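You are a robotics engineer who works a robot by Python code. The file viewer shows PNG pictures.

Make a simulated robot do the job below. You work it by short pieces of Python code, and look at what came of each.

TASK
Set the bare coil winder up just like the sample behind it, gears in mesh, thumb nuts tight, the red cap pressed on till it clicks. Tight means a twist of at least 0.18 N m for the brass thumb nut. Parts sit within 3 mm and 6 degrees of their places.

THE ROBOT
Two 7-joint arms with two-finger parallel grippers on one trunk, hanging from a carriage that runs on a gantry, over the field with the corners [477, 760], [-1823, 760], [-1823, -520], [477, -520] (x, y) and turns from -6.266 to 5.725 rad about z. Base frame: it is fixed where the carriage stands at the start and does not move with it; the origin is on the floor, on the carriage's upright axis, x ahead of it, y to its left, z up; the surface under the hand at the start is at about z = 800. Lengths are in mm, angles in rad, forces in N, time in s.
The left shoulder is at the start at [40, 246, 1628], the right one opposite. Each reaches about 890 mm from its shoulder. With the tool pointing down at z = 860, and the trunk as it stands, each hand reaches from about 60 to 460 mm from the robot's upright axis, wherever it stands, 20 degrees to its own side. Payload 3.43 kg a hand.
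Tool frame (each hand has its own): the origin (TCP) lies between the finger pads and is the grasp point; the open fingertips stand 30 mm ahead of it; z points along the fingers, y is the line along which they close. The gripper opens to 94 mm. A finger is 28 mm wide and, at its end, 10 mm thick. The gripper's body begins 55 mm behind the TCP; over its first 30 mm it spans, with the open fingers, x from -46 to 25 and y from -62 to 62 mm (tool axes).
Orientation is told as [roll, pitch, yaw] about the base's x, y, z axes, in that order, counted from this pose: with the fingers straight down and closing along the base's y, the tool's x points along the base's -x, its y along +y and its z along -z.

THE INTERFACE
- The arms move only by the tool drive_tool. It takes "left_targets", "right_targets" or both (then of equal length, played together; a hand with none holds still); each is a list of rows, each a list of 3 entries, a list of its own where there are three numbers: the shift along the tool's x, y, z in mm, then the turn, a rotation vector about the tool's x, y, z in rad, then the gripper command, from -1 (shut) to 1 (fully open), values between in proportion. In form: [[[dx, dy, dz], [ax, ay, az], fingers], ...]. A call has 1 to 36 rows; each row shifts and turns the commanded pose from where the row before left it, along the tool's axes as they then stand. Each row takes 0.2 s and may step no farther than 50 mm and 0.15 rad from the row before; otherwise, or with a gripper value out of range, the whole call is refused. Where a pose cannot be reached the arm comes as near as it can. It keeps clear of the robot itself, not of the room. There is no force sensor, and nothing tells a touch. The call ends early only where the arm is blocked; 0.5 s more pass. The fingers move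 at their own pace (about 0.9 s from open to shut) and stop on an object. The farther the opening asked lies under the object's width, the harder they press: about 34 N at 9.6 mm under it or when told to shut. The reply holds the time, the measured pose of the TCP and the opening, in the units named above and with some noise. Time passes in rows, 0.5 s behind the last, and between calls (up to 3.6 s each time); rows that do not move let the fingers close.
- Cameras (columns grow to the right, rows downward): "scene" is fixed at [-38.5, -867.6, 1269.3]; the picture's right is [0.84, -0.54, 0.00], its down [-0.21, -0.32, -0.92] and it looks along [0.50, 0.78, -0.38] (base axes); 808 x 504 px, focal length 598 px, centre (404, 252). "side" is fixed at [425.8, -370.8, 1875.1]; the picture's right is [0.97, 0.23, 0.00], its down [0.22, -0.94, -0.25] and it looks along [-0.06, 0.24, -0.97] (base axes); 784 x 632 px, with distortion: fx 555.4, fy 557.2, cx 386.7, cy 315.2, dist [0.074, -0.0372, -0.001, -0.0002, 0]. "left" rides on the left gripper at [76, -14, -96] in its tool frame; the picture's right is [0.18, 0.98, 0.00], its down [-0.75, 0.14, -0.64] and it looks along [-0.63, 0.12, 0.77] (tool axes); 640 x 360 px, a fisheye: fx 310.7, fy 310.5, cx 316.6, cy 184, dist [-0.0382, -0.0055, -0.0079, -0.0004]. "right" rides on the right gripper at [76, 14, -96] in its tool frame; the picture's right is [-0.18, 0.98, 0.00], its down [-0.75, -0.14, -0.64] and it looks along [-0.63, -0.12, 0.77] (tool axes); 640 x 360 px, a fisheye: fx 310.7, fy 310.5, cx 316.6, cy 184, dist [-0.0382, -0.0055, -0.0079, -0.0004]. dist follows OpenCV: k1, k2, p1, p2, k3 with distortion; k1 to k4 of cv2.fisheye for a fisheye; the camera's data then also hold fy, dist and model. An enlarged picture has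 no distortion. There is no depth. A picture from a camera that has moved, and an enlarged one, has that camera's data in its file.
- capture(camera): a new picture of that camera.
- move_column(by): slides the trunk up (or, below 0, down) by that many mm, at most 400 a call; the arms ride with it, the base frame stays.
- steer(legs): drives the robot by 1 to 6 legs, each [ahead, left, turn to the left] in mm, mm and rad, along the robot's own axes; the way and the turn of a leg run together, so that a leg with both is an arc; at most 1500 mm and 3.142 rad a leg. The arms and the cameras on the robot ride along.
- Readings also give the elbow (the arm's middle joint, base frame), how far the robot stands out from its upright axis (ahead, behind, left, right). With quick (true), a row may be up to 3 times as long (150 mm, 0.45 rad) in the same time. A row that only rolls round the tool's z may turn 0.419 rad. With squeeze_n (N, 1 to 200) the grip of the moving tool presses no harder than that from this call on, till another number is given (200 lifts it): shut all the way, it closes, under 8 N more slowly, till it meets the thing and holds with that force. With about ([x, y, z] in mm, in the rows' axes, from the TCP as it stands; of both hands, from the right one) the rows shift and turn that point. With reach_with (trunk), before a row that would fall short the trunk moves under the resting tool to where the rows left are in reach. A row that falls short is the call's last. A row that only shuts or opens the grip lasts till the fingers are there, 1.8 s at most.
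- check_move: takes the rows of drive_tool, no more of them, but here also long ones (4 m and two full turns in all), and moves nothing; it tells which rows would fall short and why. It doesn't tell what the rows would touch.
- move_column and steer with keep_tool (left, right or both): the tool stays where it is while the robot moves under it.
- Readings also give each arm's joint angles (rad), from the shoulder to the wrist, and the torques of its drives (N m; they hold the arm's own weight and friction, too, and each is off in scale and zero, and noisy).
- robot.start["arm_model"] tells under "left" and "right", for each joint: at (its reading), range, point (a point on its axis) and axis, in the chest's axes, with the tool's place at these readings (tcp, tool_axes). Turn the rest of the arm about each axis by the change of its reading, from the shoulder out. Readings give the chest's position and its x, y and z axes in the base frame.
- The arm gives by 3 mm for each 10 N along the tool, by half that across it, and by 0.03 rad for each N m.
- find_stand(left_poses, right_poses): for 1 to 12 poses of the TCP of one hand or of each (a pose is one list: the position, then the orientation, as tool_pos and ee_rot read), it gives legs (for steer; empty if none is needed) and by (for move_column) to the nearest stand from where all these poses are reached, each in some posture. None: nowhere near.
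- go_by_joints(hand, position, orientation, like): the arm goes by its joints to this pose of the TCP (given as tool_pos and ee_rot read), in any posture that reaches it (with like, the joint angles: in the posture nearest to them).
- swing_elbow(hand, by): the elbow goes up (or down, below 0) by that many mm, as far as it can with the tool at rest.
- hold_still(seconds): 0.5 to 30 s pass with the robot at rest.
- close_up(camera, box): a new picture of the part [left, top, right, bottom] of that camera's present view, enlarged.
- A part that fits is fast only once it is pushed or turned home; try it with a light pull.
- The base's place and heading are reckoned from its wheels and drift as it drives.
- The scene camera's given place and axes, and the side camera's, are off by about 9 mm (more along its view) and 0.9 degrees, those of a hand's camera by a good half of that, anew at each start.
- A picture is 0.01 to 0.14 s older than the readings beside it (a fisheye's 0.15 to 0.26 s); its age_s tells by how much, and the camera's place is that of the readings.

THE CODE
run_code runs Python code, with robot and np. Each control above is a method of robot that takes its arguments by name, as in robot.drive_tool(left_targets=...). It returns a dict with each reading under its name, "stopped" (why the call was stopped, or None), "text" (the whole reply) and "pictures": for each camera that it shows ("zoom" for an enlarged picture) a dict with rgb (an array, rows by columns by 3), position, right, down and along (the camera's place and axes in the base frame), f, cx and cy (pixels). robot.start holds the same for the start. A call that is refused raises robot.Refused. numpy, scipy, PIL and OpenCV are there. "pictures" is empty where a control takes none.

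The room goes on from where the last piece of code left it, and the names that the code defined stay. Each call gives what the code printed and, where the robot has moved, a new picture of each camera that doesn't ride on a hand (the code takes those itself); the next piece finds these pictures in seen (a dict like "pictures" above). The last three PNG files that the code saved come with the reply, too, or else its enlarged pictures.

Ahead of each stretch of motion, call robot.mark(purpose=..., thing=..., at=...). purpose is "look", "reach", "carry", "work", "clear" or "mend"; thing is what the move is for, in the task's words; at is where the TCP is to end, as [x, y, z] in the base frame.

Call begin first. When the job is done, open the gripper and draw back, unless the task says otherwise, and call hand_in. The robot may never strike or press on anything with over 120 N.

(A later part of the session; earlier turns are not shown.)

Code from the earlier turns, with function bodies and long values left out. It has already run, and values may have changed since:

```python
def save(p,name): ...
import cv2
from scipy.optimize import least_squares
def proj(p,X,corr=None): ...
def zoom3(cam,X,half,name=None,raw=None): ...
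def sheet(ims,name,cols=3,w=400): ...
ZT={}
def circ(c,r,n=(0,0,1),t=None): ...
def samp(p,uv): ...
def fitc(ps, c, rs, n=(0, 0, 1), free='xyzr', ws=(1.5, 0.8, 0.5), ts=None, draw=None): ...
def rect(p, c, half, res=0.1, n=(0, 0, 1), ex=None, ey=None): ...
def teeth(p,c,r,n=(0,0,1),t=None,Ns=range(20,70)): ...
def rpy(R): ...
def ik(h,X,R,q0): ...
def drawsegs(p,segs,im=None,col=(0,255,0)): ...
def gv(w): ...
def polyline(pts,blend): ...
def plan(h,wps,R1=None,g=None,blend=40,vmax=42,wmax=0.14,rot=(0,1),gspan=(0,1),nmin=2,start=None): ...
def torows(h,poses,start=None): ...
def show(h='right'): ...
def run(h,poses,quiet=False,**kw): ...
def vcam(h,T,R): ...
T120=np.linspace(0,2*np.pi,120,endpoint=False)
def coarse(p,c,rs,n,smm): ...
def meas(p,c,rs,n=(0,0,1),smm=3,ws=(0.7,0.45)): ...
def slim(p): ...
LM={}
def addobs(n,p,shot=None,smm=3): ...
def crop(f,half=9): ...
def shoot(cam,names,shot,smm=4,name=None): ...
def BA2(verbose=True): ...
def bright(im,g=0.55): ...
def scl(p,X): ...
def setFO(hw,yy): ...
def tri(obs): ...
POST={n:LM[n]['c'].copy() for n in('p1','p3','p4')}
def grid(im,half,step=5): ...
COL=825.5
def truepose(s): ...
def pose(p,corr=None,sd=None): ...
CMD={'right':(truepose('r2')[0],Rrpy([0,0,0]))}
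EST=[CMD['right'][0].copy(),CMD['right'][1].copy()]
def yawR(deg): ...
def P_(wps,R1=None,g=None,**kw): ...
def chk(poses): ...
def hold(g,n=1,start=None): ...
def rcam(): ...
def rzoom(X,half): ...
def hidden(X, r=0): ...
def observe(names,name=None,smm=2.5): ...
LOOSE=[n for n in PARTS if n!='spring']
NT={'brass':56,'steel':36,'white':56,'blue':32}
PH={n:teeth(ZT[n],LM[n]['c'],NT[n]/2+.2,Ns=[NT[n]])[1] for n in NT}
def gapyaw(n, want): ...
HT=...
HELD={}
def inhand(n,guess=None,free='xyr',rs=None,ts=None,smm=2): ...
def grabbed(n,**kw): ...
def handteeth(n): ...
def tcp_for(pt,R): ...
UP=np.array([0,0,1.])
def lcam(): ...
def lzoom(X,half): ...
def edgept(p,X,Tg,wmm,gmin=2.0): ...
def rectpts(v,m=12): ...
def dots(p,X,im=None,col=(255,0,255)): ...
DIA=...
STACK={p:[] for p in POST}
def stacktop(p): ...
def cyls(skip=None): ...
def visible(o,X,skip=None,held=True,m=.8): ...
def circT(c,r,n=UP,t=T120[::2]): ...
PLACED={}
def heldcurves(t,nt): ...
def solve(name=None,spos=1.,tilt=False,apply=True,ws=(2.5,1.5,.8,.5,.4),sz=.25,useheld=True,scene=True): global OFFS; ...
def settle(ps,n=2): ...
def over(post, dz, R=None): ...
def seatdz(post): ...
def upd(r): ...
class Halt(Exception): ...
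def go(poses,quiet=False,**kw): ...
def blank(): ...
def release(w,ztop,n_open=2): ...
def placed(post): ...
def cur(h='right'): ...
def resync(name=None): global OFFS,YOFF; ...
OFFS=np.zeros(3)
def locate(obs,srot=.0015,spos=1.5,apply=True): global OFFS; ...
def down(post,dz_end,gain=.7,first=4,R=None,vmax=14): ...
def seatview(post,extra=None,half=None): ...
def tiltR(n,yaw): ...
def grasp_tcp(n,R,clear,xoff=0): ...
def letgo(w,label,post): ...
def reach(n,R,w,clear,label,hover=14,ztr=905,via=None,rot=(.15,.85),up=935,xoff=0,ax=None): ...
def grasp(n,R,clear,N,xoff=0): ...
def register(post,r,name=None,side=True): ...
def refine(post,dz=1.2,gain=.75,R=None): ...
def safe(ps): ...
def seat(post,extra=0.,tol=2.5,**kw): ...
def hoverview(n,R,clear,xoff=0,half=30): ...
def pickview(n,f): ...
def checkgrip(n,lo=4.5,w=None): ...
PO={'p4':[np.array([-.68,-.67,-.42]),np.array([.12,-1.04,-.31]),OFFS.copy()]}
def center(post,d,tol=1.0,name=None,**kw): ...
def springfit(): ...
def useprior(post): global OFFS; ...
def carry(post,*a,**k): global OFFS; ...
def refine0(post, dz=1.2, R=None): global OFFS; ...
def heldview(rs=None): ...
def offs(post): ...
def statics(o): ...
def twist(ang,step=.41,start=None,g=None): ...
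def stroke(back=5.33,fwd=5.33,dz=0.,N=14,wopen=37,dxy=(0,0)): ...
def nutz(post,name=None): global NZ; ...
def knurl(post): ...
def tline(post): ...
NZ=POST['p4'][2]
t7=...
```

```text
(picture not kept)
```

```python
def remeasure(n,free='xy'):
    l=LM[n]; ps_=[zoom3('scene',l['c'],max(22,DIA[n]*.6)),zoom3('side',l['c'],max(30,DIA[n]*.65))]
    f=fitc(ps_,l['c'],l['r'],l['n'],free,ws=(1.5,.8,.5)); print('remeasure',n,f['c']-l['c'],round(f['med'],3),f['N']); return f,ps_
f,ps_=remeasure('steel'); LM['steel']['c']=f['c']; PH['steel']=teeth(ps_[1],f['c'],18.2,Ns=[36])[1]; print(PH)
print('yaw now',np.degrees(rpy(CMD['right'][1])))
letgo(40,'thumb nut','p4')
ys=gapyaw('steel',70); Rg=yawR(ys); print(ys)
go(safe(reach('steel',Rg,50,1.2,'steel gear',up=945,ztr=910,hover=16)))
obs=observe(LOOSE,smm=4); v=locate(obs,spos=3)
im2=seatview('p4')
zt=zoom3('side',np.r_[POST['p1'][:2],835],42); cb=np.r_[POST['p1'][:2],COL+10]
sheet([im2,hoverview('steel',Rg,0),rect(zt,cb,34,.1)],'a.png',3,500)
print([teeth(zt,cb,r,Ns=[56]) for r in(27.8,28.2,28.6)])
```

```text
remeasure steel [0. 0. 0.] 0.045 240
{'brass': np.float64(-1.5579036488073166), 'steel': np.float64(1.0272166022903848), 'white': np.float64(-3.066791012804573), 'blue': np.float64(2.870886891982961)}
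yaw now [ 0.    0.   30.86]
66.02721660229038
rows 18 t 160.6 est [ 555.58 -302.13  852.97] read-est [-0.08  0.13  0.53] rot [-0.1   2.23 -3.39] w 49.4 
  q [0.983, 1.41, -1.953, 1.571, -0.609, -0.089, 1.011] tau [7.21, 9.73, 4.85, 0.32, -0.19, -0.03, -0.05] chest z 1411.5
locate: dT [-0.49  0.68  0.78] dR(read) [-0.71 -0.16  0.05] vs cmd [-0.81  2.07 -3.34] sd [0.09 0.12 0.21] {'steel': 0.04, 'white': 0.02, 'yellow': 0.08}
  true [ 555.09 -301.45  853.75] OFFS [ 1.11 -1.16  1.36]
[(56, np.float64(2.0224806349755844), np.float64(9.521373725147171)), (56, np.float64(1.7525595803634941), np.float64(8.437503897565039)), (56, np.float64(1.507196149405998), np.float64(8.255305976491057))]
at 161 s; pictures: scene, side, a.png
```

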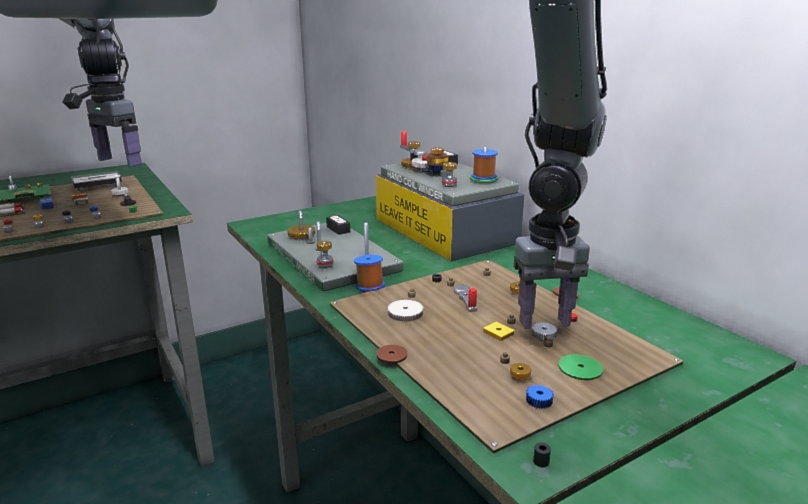

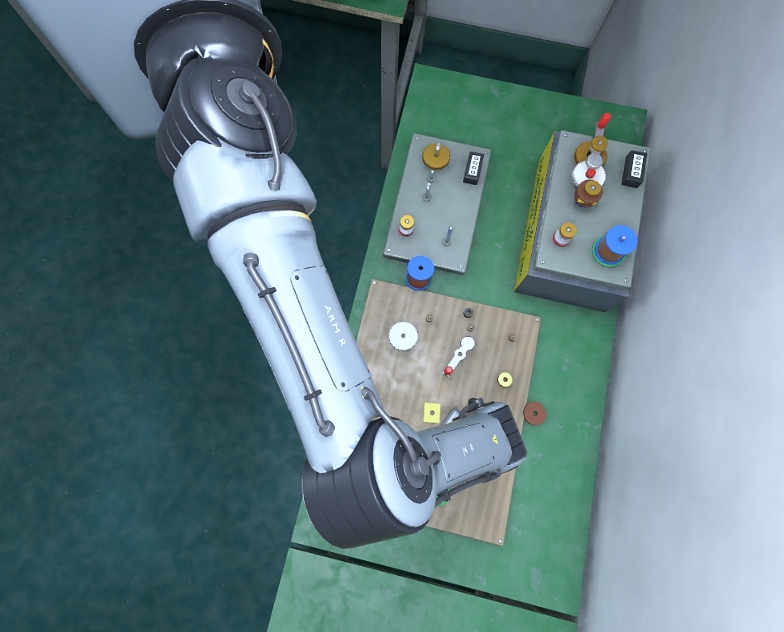

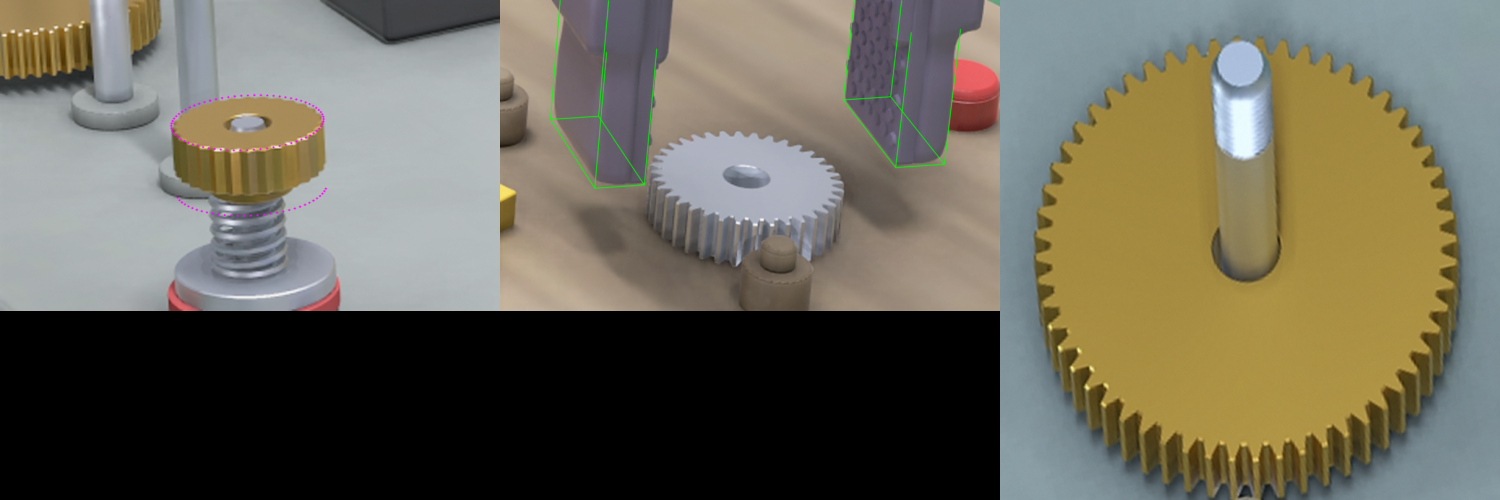

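```python
def gearpts(c,N,ph,shape,ks=None,R=None):
    dt,dr,a,b=shape; rt,rr=N/2+dt,N/2-dr; X=[];Tg=[]
    ks=np.arange(N) if ks is None else np.array(ks); th=np.radians(ph)+2*np.pi*ks/N; u=np.c_[np.cos(th),np.sin(th),0*th]; v=np.c_[-np.sin(th),np.cos(th),0*th]
    for s in(1,-1):
        for f_ in(.35,.65):
            X.append(u*(rr+(rt-rr)*f_)+s*v*(b+(a-b)*f_)); t=u*(rt-rr)+s*v*(a-b); Tg.append(t/np.linalg.norm(t,axis=1)[:,None])
    X.append(u*rt); Tg.append(v)
    return np.vstack(X)+c,np.vstack(Tg)
def gearfit(p,c,N,ph,shape,free='xyp',sector=None,vis=None,ws=(.5,.35,.3)):
    ks=np.arange(N)
    if sector is not None:
        a=ph+360*ks/N; ks=ks[np.any([np.abs((a-m+180)%360-180)<h for m,h in sector],0)]
    c=np.array(c,float)
    def un(v): return np.r_[v[:2],c[2]],v[2],(v[3:] if 's' in free else shape)
    v=np.r_[c[:2],ph,shape if 's' in free else []]
    def model(v): cc,pp,sh=un(v); return gearpts(cc,N,pp,sh,ks)
    # coarse phase search
    best=None
    for dp in np.linspace(-180/N,180/N,17)[:-1]:
        vv=v.copy(); vv[2]+=dp; X,Tg=model(vv); nrm=np.cross(Tg,UP); sc_=np.linalg.norm(samp(p,proj(p,X+.2*nrm))-samp(p,proj(p,X-.2*nrm)),axis=1); sc_=np.sqrt(sc_).mean()
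        if best is None or sc_>best[0]: best=(sc_,vv)
    v=best[1]
    for w in ws:
        X,Tg=model(v); ok,e,nr,sc=edgept(p,X,Tg,w)
        if vis is not None: ok&=vis(X)
        s=least_squares(lambda v:np.r_[(((proj(p,model(v)[0])-e)*nr).sum(1)/sc)[ok],(v[:2]-c[:2])*.05],v,loss='cauchy',f_scale=.07); v=s.x
    return dict(c=un(v)[0],ph=v[2],shape=un(v)[2],med=np.median(np.abs(s.fun)),N=ok.sum(),im=dots(p,model(v)[0],bright(p['rgb'],.8)))
g=gearfit(ZT['white'],LM['white']['c'],56,PH['white'],[.85,1.25,.4,1.1],'xyps'); print(g['c']-LM['white']['c'],g['ph'],g['shape'],g['med']); SH=g['shape']
gb=gearfit(zt,cb,56,2.0,SH,sector=[(90,110)]); print(gb['c']-cb,gb['ph'],gb['med'],gb['N'])
grasp('steel',Rg,1.2,14); checkgrip('steel')
f=grabbed('steel')
def heldgear():
    n=HELD['name']; T,R=EST; cc=T+R@HELD['t']; z=rzoom(cc,NT[n]/2+6); yaw=np.degrees(rpy(R)[2])
    g=gearfit(z,cc,NT[n],yaw+HELD.get('ph',180/NT[n]),SH,sector=[(yaw,50),(yaw+180,40)],vis=lambda X:visible(pose(z)[0],X,held=False,m=.5)); pt=360/NT[n]
    HELD['ph']=(g['ph']-yaw)%pt; print('held gear tooth phase vs yaw',round(HELD['ph'],2),'of',round(pt,2),'centre off',(g['c']-cc).round(2),round(g['med'],3),g['N']); return g
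g=heldgear()
sheet([gb['im'],g['im']],'a.png',2,640)
```

```text
[ 0.11 -0.01  0.  ] -1.3370974102357345 [ 0.95 12.61  0.35  4.82] 0.10842006465709003
[-0.42 -0.01  0.  ] 3.419209917111292 0.056854182672300226 47
rows 5 t 162.8 est [ 555.58 -302.13  836.97] read-est [0.42 0.33 0.73] rot [-1.92  3.05 -3.4 ] w 34.4 
  q [0.948, 1.368, -1.96, 1.518, -0.569, -0.073, 1.012] tau [7.19, 9.77, 4.39, -0.06, -0.12, 0.01, -0.07] chest z 1411.5
locate: dT [ 0.48 -0.07  0.11] dR(read) [0.26 0.11 1.16] vs cmd [-1.66  3.16 -2.23] sd [0.08 0.21 0.28] {'white': 0.01, 'yellow': 0.02}
  true [ 556.07 -302.2   837.07] OFFS [ 1.59 -1.22  1.47]
in hand steel [-0.05  0.11 21.31] r [4.64] n [-0.  0. -1.] med 0.022 120
held gear tooth phase vs yaw 1.4 of 10.0 centre off [-0.23 -0.18  0.  ] 0.063 14
at 163 s; pictures: scene, side, a.png
```

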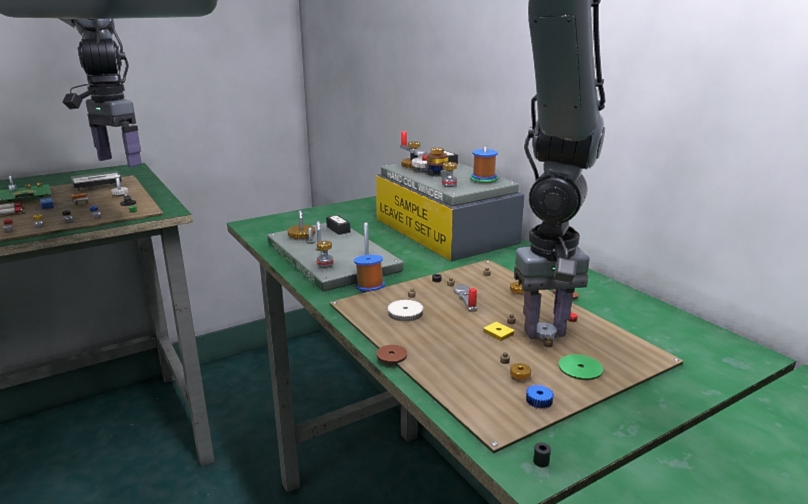

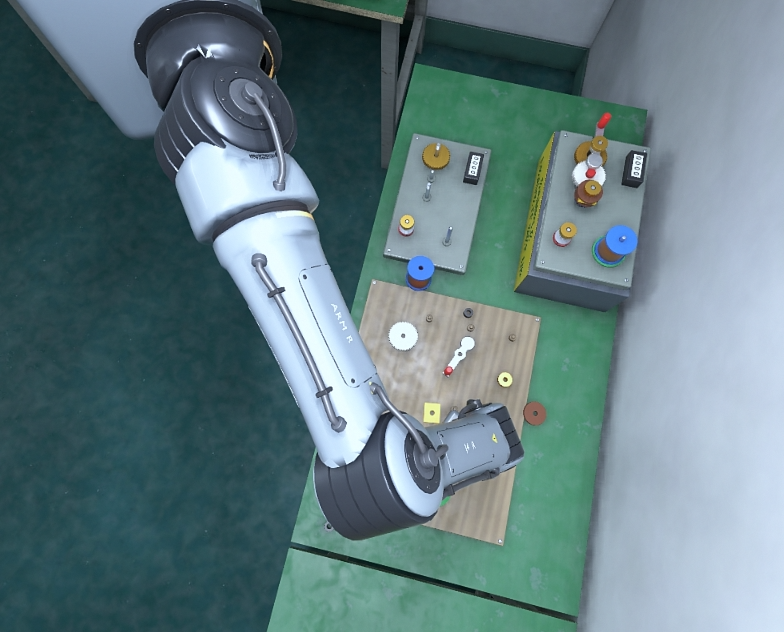

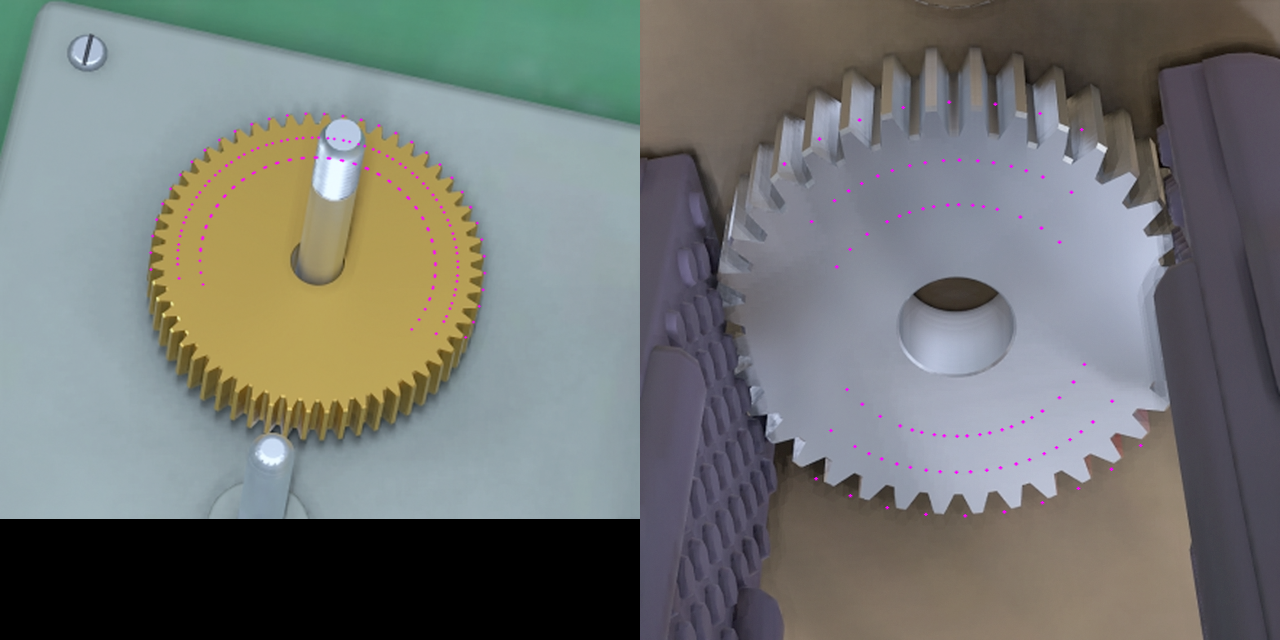

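```python
SH=[.93,1.15,.36,1.15]
def gearfit(p,c,N,ph,shape,sector=None,vis=None,ws=(.4,.3,.25)):
    c=np.array(c,float)
    def kset(ph):
        ks=np.arange(N); a=ph+360*ks/N
        return ks if sector is None else ks[np.any([np.abs((a-m+180)%360-180)<h for m,h in sector],0)]
    best=None
    for pp in ph+np.linspace(-180/N,180/N,25)[:-1]:
        th=np.radians(pp)+2*np.pi*kset(pp)/N; S=lambda r,t:samp(p,proj(p,circ(c,r,UP,t))); face=S(N/2-2.2,th)
        sc_=(np.sqrt(np.linalg.norm(S(N/2+.2,th+np.pi/N)-face,axis=1)+1)-np.sqrt(np.linalg.norm(S(N/2+.2,th)-face,axis=1)+1)).mean()
        if best is None or sc_>best[0]: best=(sc_,pp)
    ks=kset(best[1]); v=np.r_[c[:2],best[1]]; model=lambda v:gearpts(np.r_[v[:2],c[2]],N,v[2],shape,ks)
    for w in ws:
        X,Tg=model(v); ok,e,nr,sc=edgept(p,X,Tg,w)
        if vis is not None: ok&=vis(X)
        s=least_squares(lambda v:np.r_[(((proj(p,model(v)[0])-e)*nr).sum(1)/sc)[ok],(v[:2]-c[:2])*.1],v,loss='cauchy',f_scale=.07); v=s.x
    return dict(c=np.r_[v[:2],c[2]],ph=v[2],med=np.median(np.abs(s.fun)),N=ok.sum(),im=dots(p,gearpts(np.r_[v[:2],c[2]],N,v[2],shape)[0],bright(p['rgb'],.8)))
g=gearfit(ZT['white'],LM['white']['c'],56,0,SH); print(g['c']-LM['white']['c'],g['ph'],g['med'])
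gb=gearfit(zt,cb+[-.4,0,0],56,2.0,SH,sector=[(90,100)]); print(gb['c']-cb,gb['ph'],gb['med'],gb['N'])
HELD.pop('ph'); g=heldgear()
sheet([gb['im'],g['im']],'a.png',2,640)
```

```text
[-0.04  0.04  0.  ] -3.076391610557251 0.07025849222490421
[-0.53  0.19  0.  ] 2.5806551032566794 0.03996435247605426 154
held gear tooth phase vs yaw 5.09 of 10.0 centre off [ 0.03 -0.19  0.  ] 0.092 90
at 163 s; pictures: a.png
```

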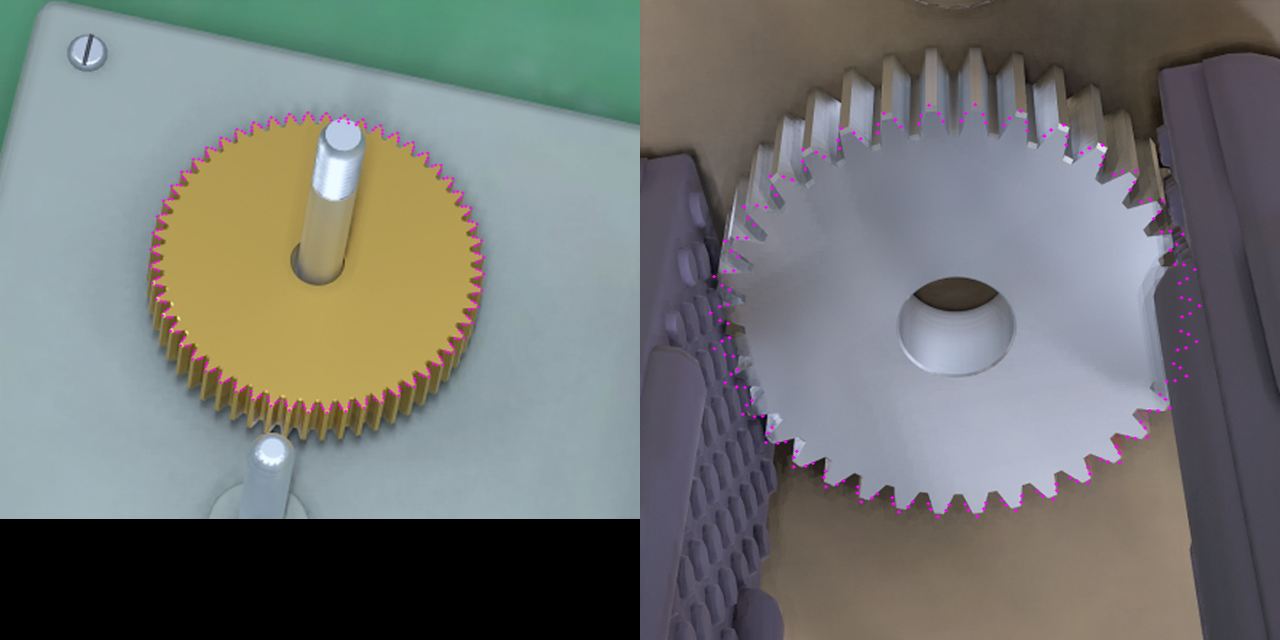

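```python
SH=[.75,1.2,.38,1.15]
def meshyaw(g,Ng,post,Nh,hph,want=90):
    # yaw for the held gear so that its tooth meets the standing gear's gap
    d=POST[post][:2]-g['c'][:2]; a=np.degrees(np.arctan2(d[1],d[0])); pt=360/Ng
    gap=(g['ph']+pt/2-a+pt/2)%pt-pt/2; tooth=a+180-gap*Ng/Nh; y=tooth-hph; ph=360/Nh
    return y+ph*round((want-y)/ph)
PLACED['brass']['gear']=gb; PLACED['brass']['edge']=gearpts(gb['c'],56,gb['ph'],SH,np.arange(0,56,2))
ym=meshyaw(gb,56,'p2',36,HELD['ph']); print(ym)
PO['p2']=[np.array([1.2,-1.2,0.3])]
go(safe(carry('p2',yawR(ym),'steel gear to the idler post',ztr=945,lift=915,gap=7)))
PO.pop('p2')
d=solve(spos=2,sz=.4)
go(refine('p2',1.2,.8)); d=solve('a.png',spos=1.3,sz=.2); g=heldgear()
```

```text
87.72606869847355
rows 22 t 167.3 est [393.92 202.84 889.81] read-est [ 1.58 -0.24  0.09] rot [-2.08 -1.92  1.89] w 34.4 
  q [1.178, 0.234, -1.939, 1.656, -1.141, -0.419, 1.895] tau [17.47, -1.18, 7.52, 3.51, -0.22, 0.09, -0.06] chest z 1411.1
   right r [4.66] med 0.02 120;   scene r [4.47] med 0.047 120;
solve dT [-0.43  0.14 -0.74] sd [0.05 0.06 0.11] rot vs cmd mrad [-2.34 -1.72  0.65] {'label': (26, 26, 0.1), 'shaftp1': (23, 23, 0.11), 'topp1': (16, 16, 0.03), 'onp1': (42, 45, 0.04), 'shaftp3': (24, 24, 0.1), 'topp3': (30, 30, 0.03), 'footp3': (14, 14, 0.03)} [ 0.05  0.    0.05 -0.02]
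  in hand [-0.25  0.15 21.64] bottom - tip of p2 [-0.4   0.26  5.92]
rows 5 t 168.4 est [393.82 202.78 884.34] read-est [ 0.88 -0.58  0.56] rot [-2.08 -1.92  1.89] w 34.4 
  q [1.169, 0.232, -1.943, 1.646, -1.131, -0.424, 1.885] tau [16.79, -1.23, 7.35, 3.44, -0.12, 0.05, -0.08] chest z 1411.1
   right r [4.68] med 0.023 120;   scene r [4.5] med 0.027 120;
solve dT [-0.27 -0.31  0.28] sd [0.05 0.07 0.13] rot vs cmd mrad [-1.85 -1.81  1.03] {'label': (26, 26, 0.17), 'shaftp1': (24, 24, 0.12), 'onp1': (44, 47, 0.13), 'shaftp3': (24, 24, 0.09), 'topp3': (30, 30, 0.05), 'footp3': (14, 14, 0.03)} [-0.04 -0.05 -0.06 -0.09]
  in hand [-0.33  0.04 21.89] bottom - tip of p2 [-0.24 -0.17  1.24]
held gear tooth phase vs yaw 5.0 of 10.0 centre off [-0.02 -0.03  0.  ] 0.067 90
at 168 s; pictures: scene, side, a.png
```

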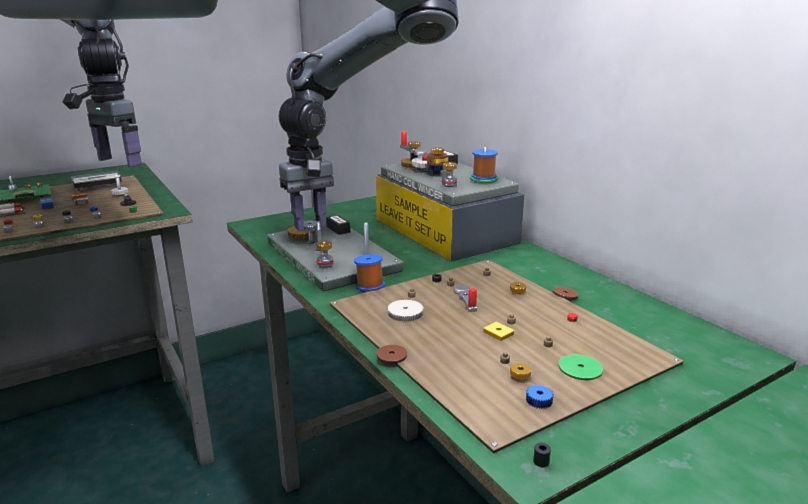

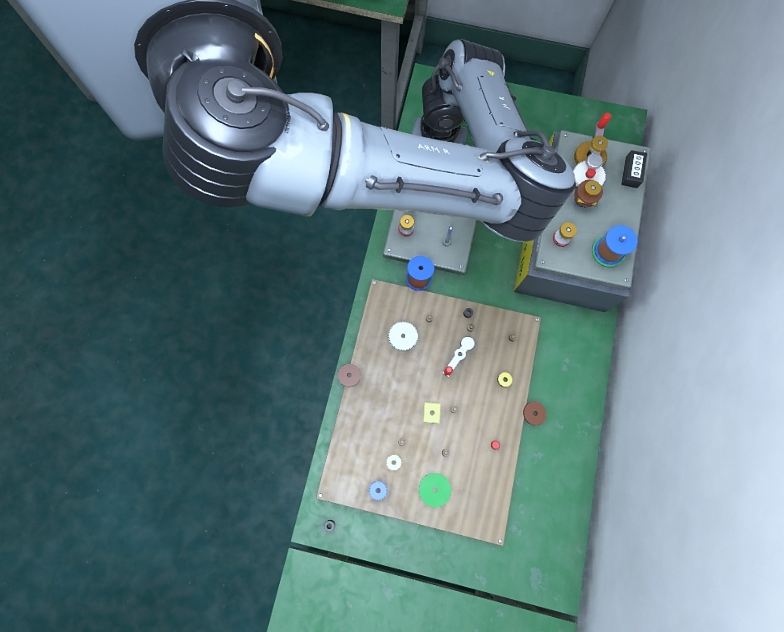

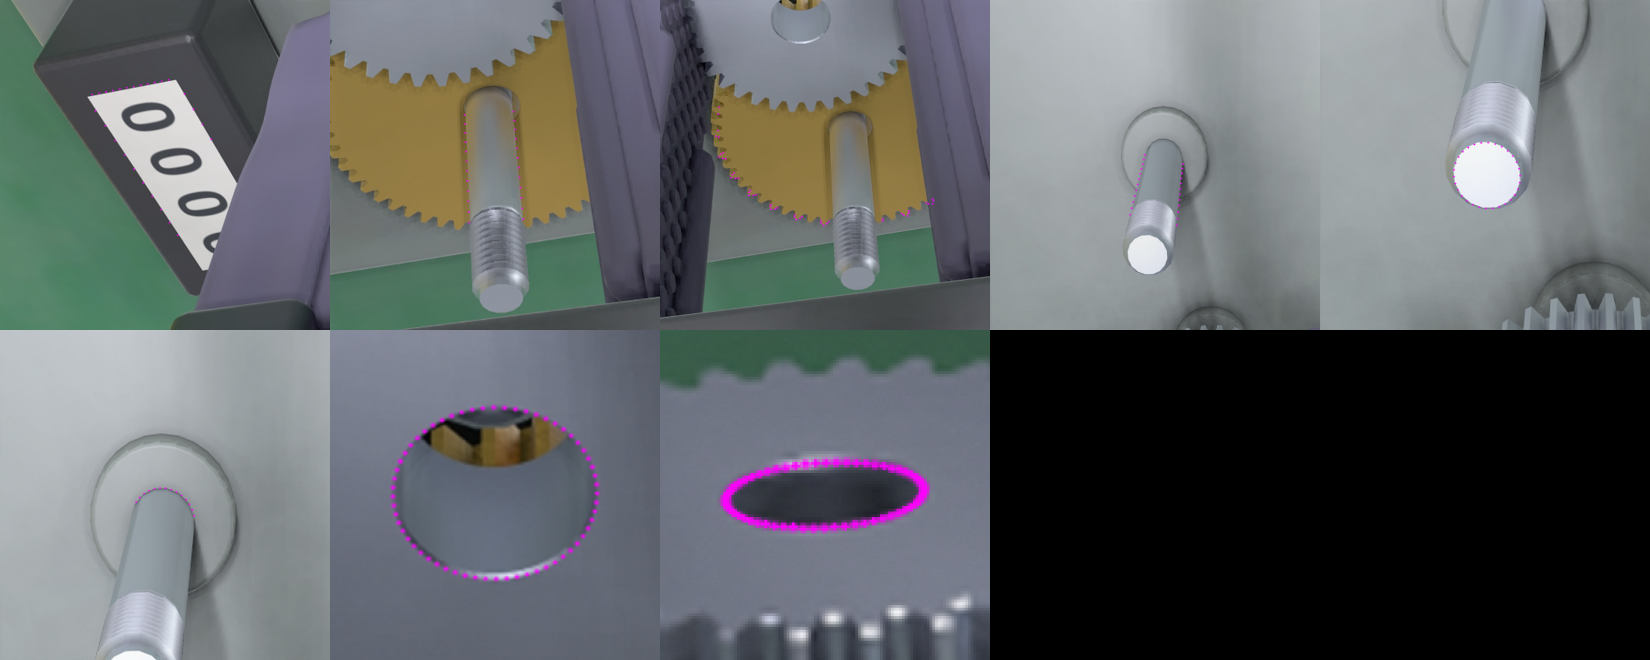

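```python
PO['p2']=[OFFS.copy()]
go(settle(down('p2',-19.5,vmax=7)))
t_before=HELD['t'].copy()
d=solve(spos=1.5,sz=.6,apply=False,scene=False)
zr=rzoom(np.r_[POST['p2'][:2],838]+[0,10,0],22)
sheet([zr['rgb'],seatview('p2')],'a.png',2,560)
```

```text
rows 8 t 170.1 est [393.72 202.58 863.89] read-est [ 1.48  1.62 -0.39] rot [-2.08 -1.92  1.89] w 34.4 
  q [1.136, 0.22, -1.96, 1.585, -1.089, -0.431, 1.836] tau [16.88, -1.78, 7.22, 3.27, -0.18, 0.09, -0.07] chest z 1411.1
   right r [4.69] med 0.028 112;
solve dT [0.28 0.37 0.41] sd [0.04 0.07 0.13] rot vs cmd mrad [-1.97 -1.68  0.54] {'label': (26, 26, 0.12), 'shaftp1': (14, 14, 0.11), 'onp1': (31, 31, 0.05), 'shaftp3': (24, 24, 0.12), 'topp3': (30, 30, 0.02), 'shaftp2': (8, 8, 0.13), 'footp3': (14, 14, 0.02)} [-0. -0.]
  in hand [-0.39  0.06 21.88] bottom - tip of p2 [  0.19   0.37 -19.08]
at 170 s; pictures: scene, side, a.png
```

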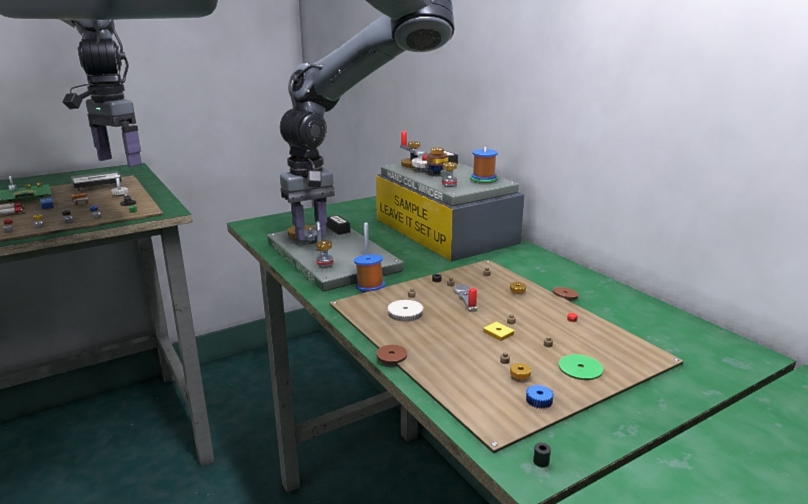

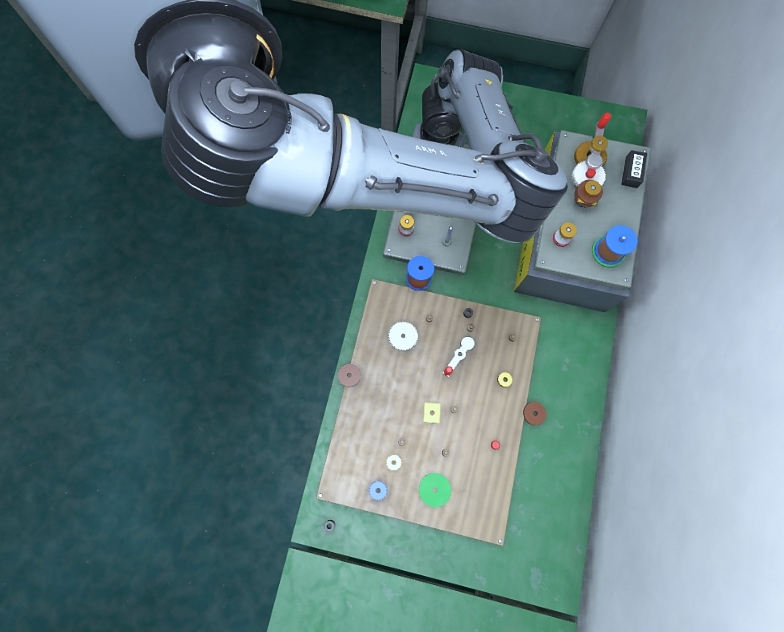

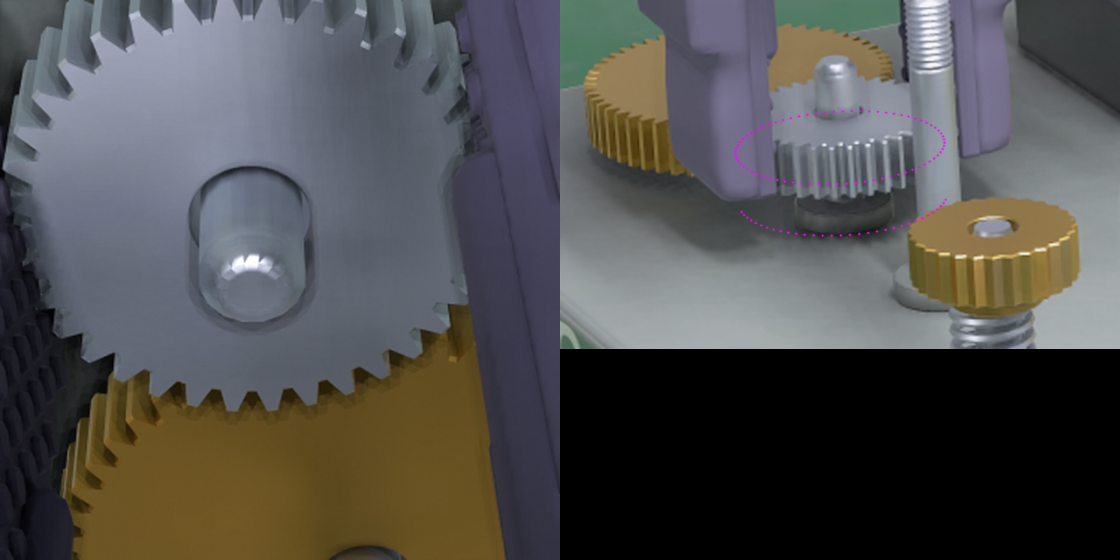

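```python
a=over('p2',seatdz('p2')-0.2); a[:2]=EST[0][:2]; go(P_([a],nmin=2)); im1=seatview('p2')
letgo(48,'steel gear','p2')
Rg=yawR(90)
go(safe(reach('spS',Rg,32,1.2,'short spacer',up=940,ztr=915,hover=16)))
obs=observe(LOOSE,smm=4); v=locate(obs,spos=3)
im2=seatview('p2')
grasp('spS',Rg,1.2,12); checkgrip('spS')
f=grabbed('spS')
sheet([im1,im2]+pickview('spS',f),'a.png',4,450)
```

```text
rows 2 t 170.8 est [394.01 202.95 857.19] read-est [0.79 0.95 1.41] rot [-2.08 -1.92  1.89] w 34.4 
  q [1.126, 0.216, -1.965, 1.567, -1.075, -0.433, 1.822] tau [16.62, -1.56, 6.95, 3.17, -0.06, -0.03, -0.1] chest z 1411.1
rows 16 t 175.2 est [526.71 -57.59 852.75] read-est [-0.01 -0.61 -1.15] rot [-0.99 -5.    2.21] w 32.1 
  q [1.192, 0.951, -2.093, 1.751, -0.771, -0.351, 1.166] tau [13.82, 3.85, 5.5, 2.65, -0.13, -0.01, -0.14] chest z 1412.9
locate: dT [0.85 0.22 0.21] dR(read) [ 0.   -0.01 -0.  ] vs cmd [-0.99 -5.01  2.21] sd [0.27 1.5  2.6 ] {'spS': 0.0}
  true [527.56 -57.36 852.96] OFFS [ 1.36 -1.14  0.05]
rows 5 t 177.8 est [526.71 -57.59 836.75] read-est [0.59 0.49 0.35] rot [-0.99 -5.    2.21] w 17.6 
  q [1.159, 0.927, -2.093, 1.707, -0.74, -0.347, 1.15] tau [13.54, 3.59, 5.2, 2.49, -0.12, 0.05, -0.09] chest z 1412.9
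spL fail attempt to get argmax of an empty sequence
locate: dT [0. 0. 0.] dR(read) [0. 0. 0.] vs cmd [-0.99 -5.    2.21] sd [0.4 0.4 0.4] {}
  true [526.71 -57.59 836.75] OFFS [ 1.36 -1.14  0.05]
in hand spS [ 0.18  0.12 21.2 ] r [8.94 4.49] n [-0.  0. -1.] med 0.039 202
at 178 s; pictures: scene, side, a.png
```

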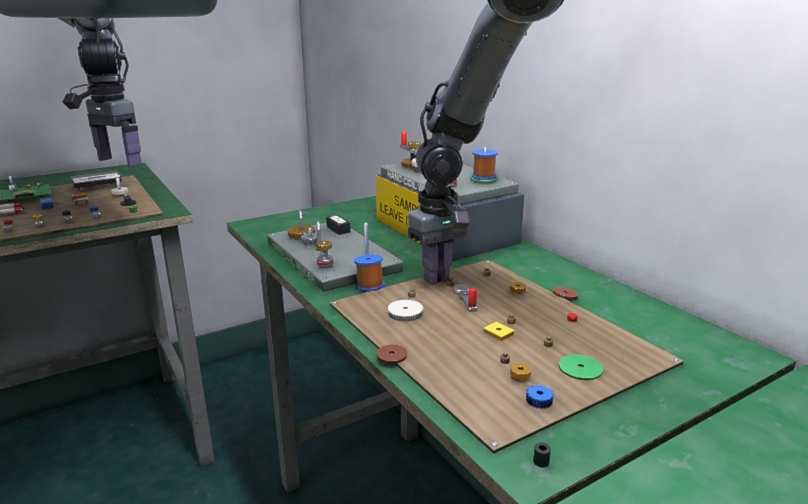

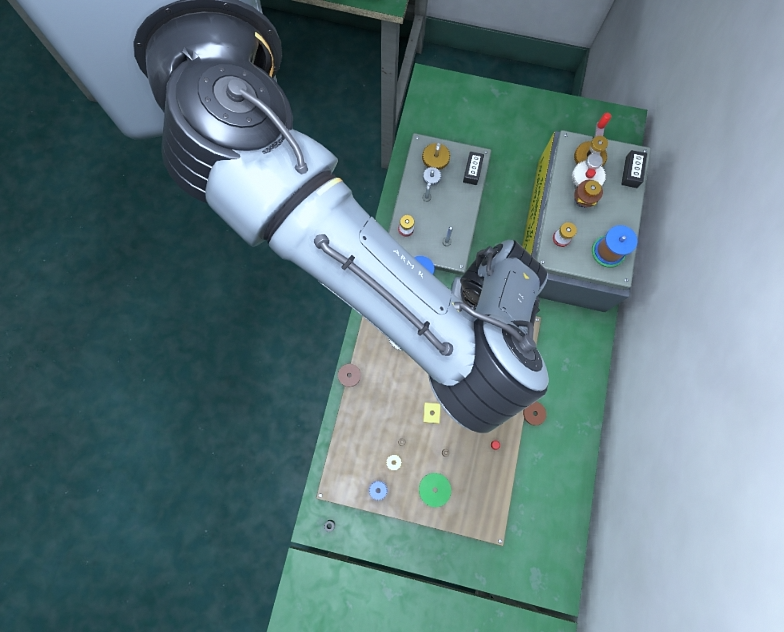

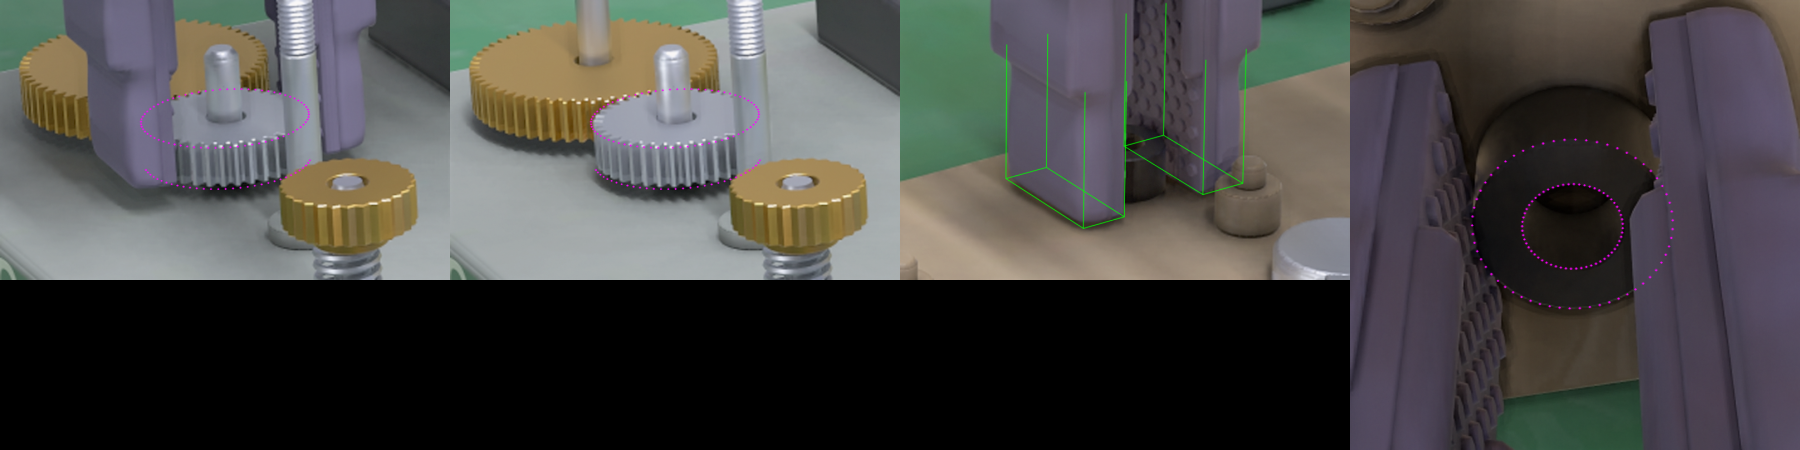

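```python
def reggear(n,post,show=False):
    i=STACK[post].index(n); z=COL+sum(HT[k] for k in STACK[post][:i+1]); c0=np.r_[POST[post][:2],z]; zt=zoom3('side',c0,max(30,NT[n]/2+10))
    g0=PLACED[n].get('gear'); g=gearfit(zt,c0 if g0 is None else g0['c'],NT[n],0,SH,sector=[(90,120)],vis=lambda X:visible(pose(zt)[0],X+[0,0,.1],held=False,m=.3),ws=(.6,.4,.3,.25))
    PLACED[n]['gear']=g; PLACED[n]['edge']=gearpts(g['c'],NT[n],g['ph'],SH,np.arange(0,NT[n],2)); print(n,g['c']-c0,round(g['ph'],2),round(g['med'],3),g['N']); return g,zt
g1,_=reggear('brass','p1'); g2,zt=reggear('steel','p2')
im=rect(zt,np.r_[393.8,221,835.5],14,.06)
PLACED['nutA']['edge']=circT(np.r_[POST['p4'][:2],POST['p4'][2]-.12],4.58,t=T120[::4])
PO['p3']=[PO['p2'][0].copy()]
go(safe(carry('p3',yawR(90),'short spacer to the spindle post',ztr=945,lift=925,gap=7)))
d=solve(spos=2,sz=.5)
go(refine0('p3',1.2)); d=solve('a.png',spos=1.3,sz=.2)
save(dict(rgb=im),'b.png')
```

```text
brass [-0.56  0.29  0.  ] 2.55 0.061 180
steel [0.49 0.33 0.  ] 2.92 0.064 120
rows 15 t 180.9 est [393.97 159.14 917.76] read-est [0.13 1.36 0.94] rot [-0.99 -5.    2.21] w 17.6 
  q [1.222, 0.36, -1.943, 1.854, -1.18, -0.45, 1.92] tau [15.88, -0.71, 7.01, 3.43, -0.05, 0.06, -0.12] chest z 1412.4
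   right r [8.69 4.6 ] med 0.033 179;   scene r [9.31 4.85] med 0.061 114;
solve dT [-1.76  0.34 -0.21] sd [0.09 0.08 0.15] rot vs cmd mrad [-1.09 -5.57  0.49] {'label': (19, 19, 0.3), 'shaftp1': (12, 12, 0.26), 'onp1': (41, 48, 0.06), 'shaftp3': (23, 24, 0.06), 'onp2': (17, 17, 0.08), 'shaftp5': (11, 11, 0.03), 'footp3': (14, 14, 0.09)} [ 0.15  0.04  0.15 -0.  ]
  in hand [-0.29  0.12 21.57] bottom - tip of p3 [-1.59  0.79  6.41]
rows 5 t 182.0 est [393.8  158.69 912.33] read-est [ 0.8   0.31 -0.13] rot [-0.99 -5.    2.21] w 17.6 
  q [1.215, 0.361, -1.946, 1.841, -1.168, -0.456, 1.904] tau [16.16, 0.0, 6.88, 3.52, -0.07, 0.01, -0.06] chest z 1412.4
   right r [8.71 4.6 ] med 0.041 178;   scene r [8.89 4.4 ] med 0.06 127;
solve dT [-0.57  0.27  0.11] sd [0.09 0.08 0.13] rot vs cmd mrad [ 1.06 -3.69  2.82] {'label': (19, 19, 0.2), 'shaftp1': (11, 11, 0.31), 'onp1': (34, 44, 0.1), 'shaftp3': (19, 22, 0.11), 'onp2': (17, 17, 0.14), 'shaftp5': (14, 14, 0.05), 'footp3': (14, 14, 0.02)} [-0.16 -0.09 -0.21 -0.08]
  in hand [-0.16 -0.18 21.72] bottom - tip of p3 [-0.33  0.21  1.16]
at 182 s; pictures: scene, side, a.png, b.png
```

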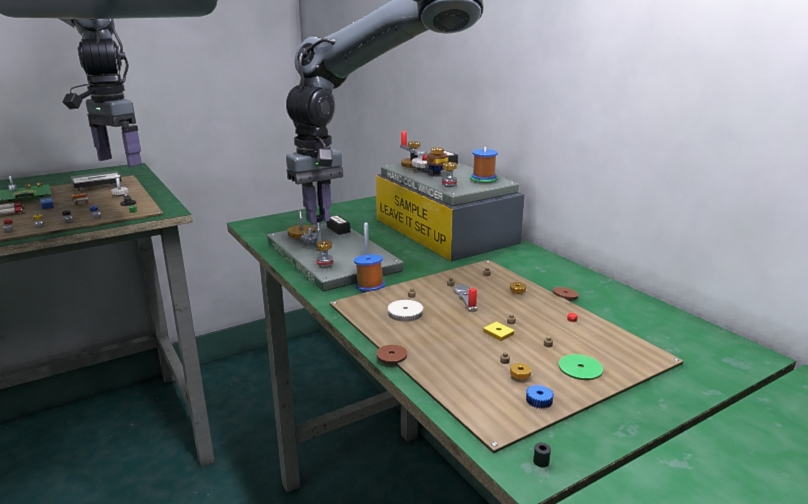

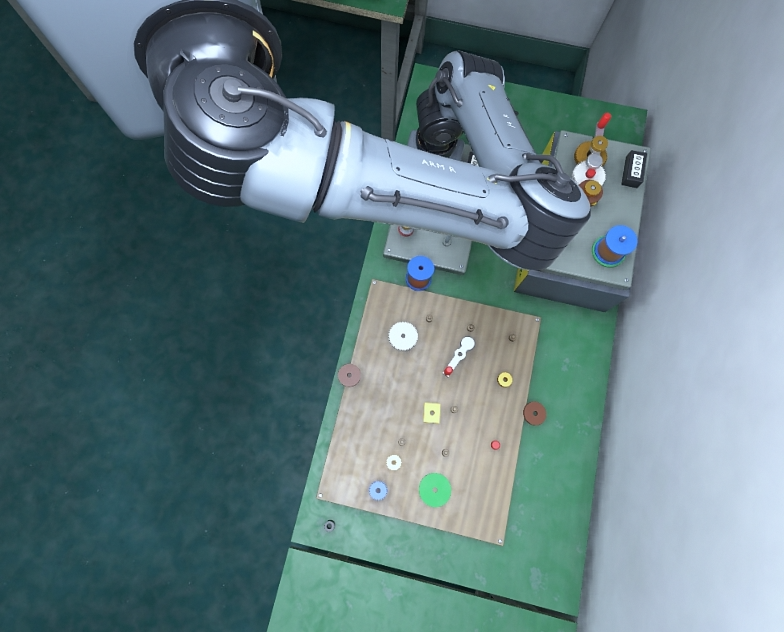

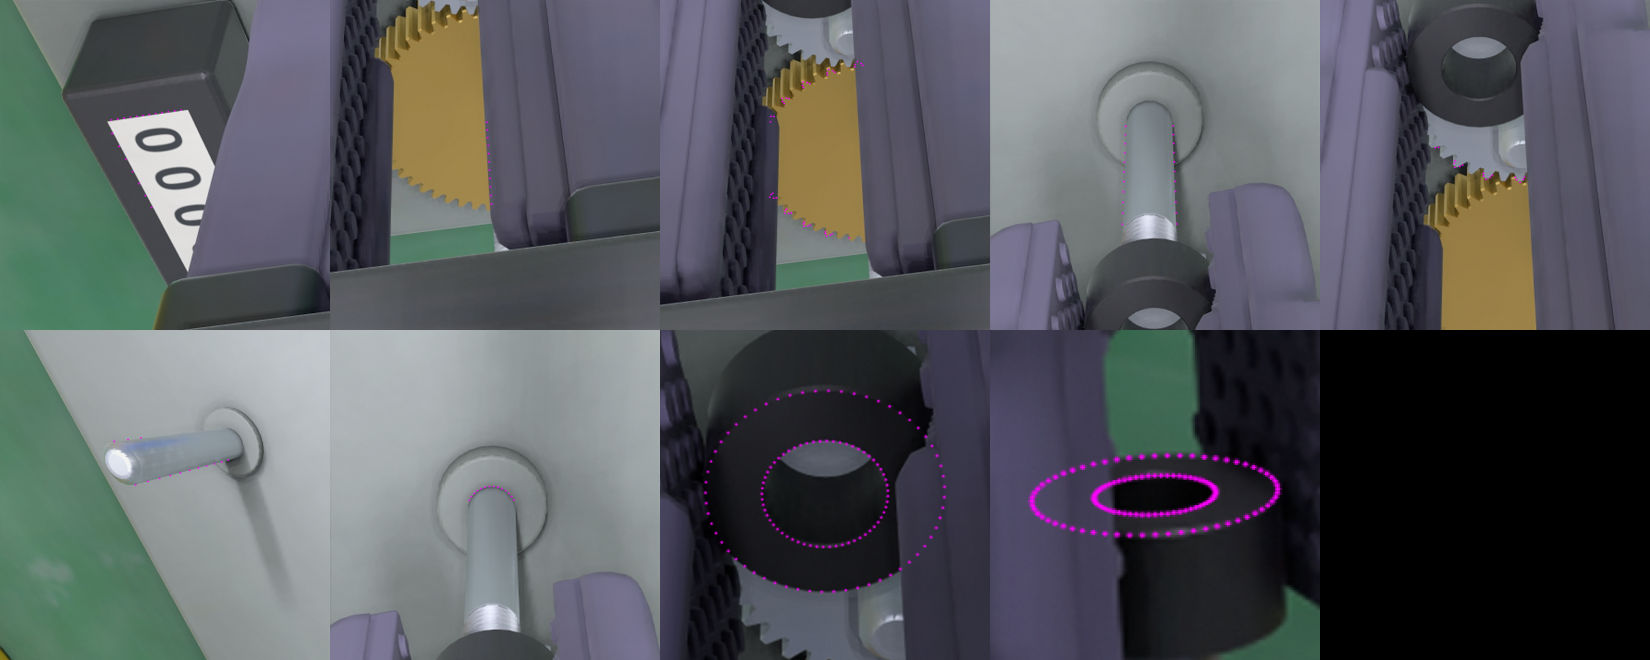

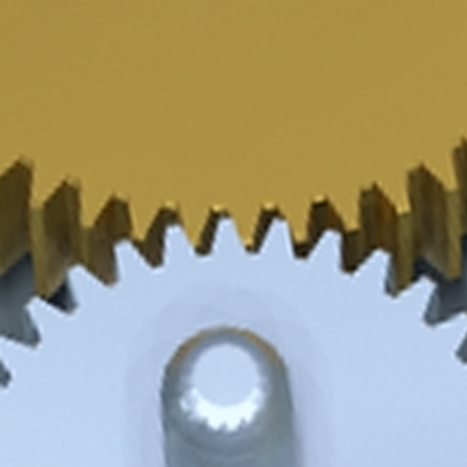

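```python
PO['p3']=[OFFS.copy()]
im1=seat('p3',0.0)
letgo(28,'short spacer','p3')
yw=gapyaw('white',90); Rg=yawR(yw); print(yw)
go(safe(reach('white',Rg,72,1.2,'white gear',up=945,ztr=920,hover=16)))
obs=observe(LOOSE,smm=4); v=locate(obs,spos=2)
im2=seatview('p3')
grasp('white',Rg,1.2,14); checkgrip('white')
f=grabbed('white'); g=heldgear()
sheet([im1,im2]+pickview('white',f),'a.png',4,450)
```

```text
rows 10 t 184.2 est [393.46 158.82 857.22] read-est [ 2.04  1.08 -0.32] rot [-1.   -3.    2.21] w 17.6 
  q [1.134, 0.325, -2.007, 1.689, -1.037, -0.478, 1.778] tau [15.71, -1.3, 6.57, 3.19, -0.01, -0.1, -0.1] chest z 1412.4
90.14749470148114
rows 16 t 188.3 est [ 412.17 -133.51  852.76] read-est [2.33 0.51 1.84] rot [ 0.01 -2.    0.63] w 71.6 
  q [1.054, 1.206, -2.168, 2.033, -0.579, -0.581, 1.025] tau [7.52, 5.88, 3.28, 4.33, -0.06, 0.1, -0.13] chest z 1412.6
locate: dT [ 1.58 -0.5   1.18] dR(read) [-0.05 -0.89  1.71] vs cmd [-0.04 -2.89  2.34] sd [0.08 0.16 0.24] {'white': 0.02, 'crank': 0.02}
  true [ 413.75 -134.01  853.94] OFFS [ 1.08 -1.51  1.07]
rows 5 t 190.9 est [ 412.17 -133.51  836.76] read-est [ 0.13  1.41 -0.46] rot [-1.   -1.   -0.37] w 54.0 
  q [1.014, 1.162, -2.169, 1.984, -0.536, -0.579, 1.016] tau [7.75, 5.59, 3.21, 4.2, -0.18, 0.11, -0.07] chest z 1412.6
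locate: dT [-0.35  0.52 -0.09] dR(read) [0.12 0.23 0.51] vs cmd [-0.88 -0.77  0.14] sd [0.37 0.27 0.34] {'crank': 0.01}
  true [ 411.82 -132.99  836.67] OFFS [ 0.73 -0.98  0.98]
in hand white [ 0.33  0.01 21.11] r [4.55] n [-0.  0. -1.] med 0.026 120
held gear tooth phase vs yaw 3.32 of 6.43 centre off [-0.01  0.12  0.  ] 0.028 138
at 191 s; pictures: scene, side, a.png
```

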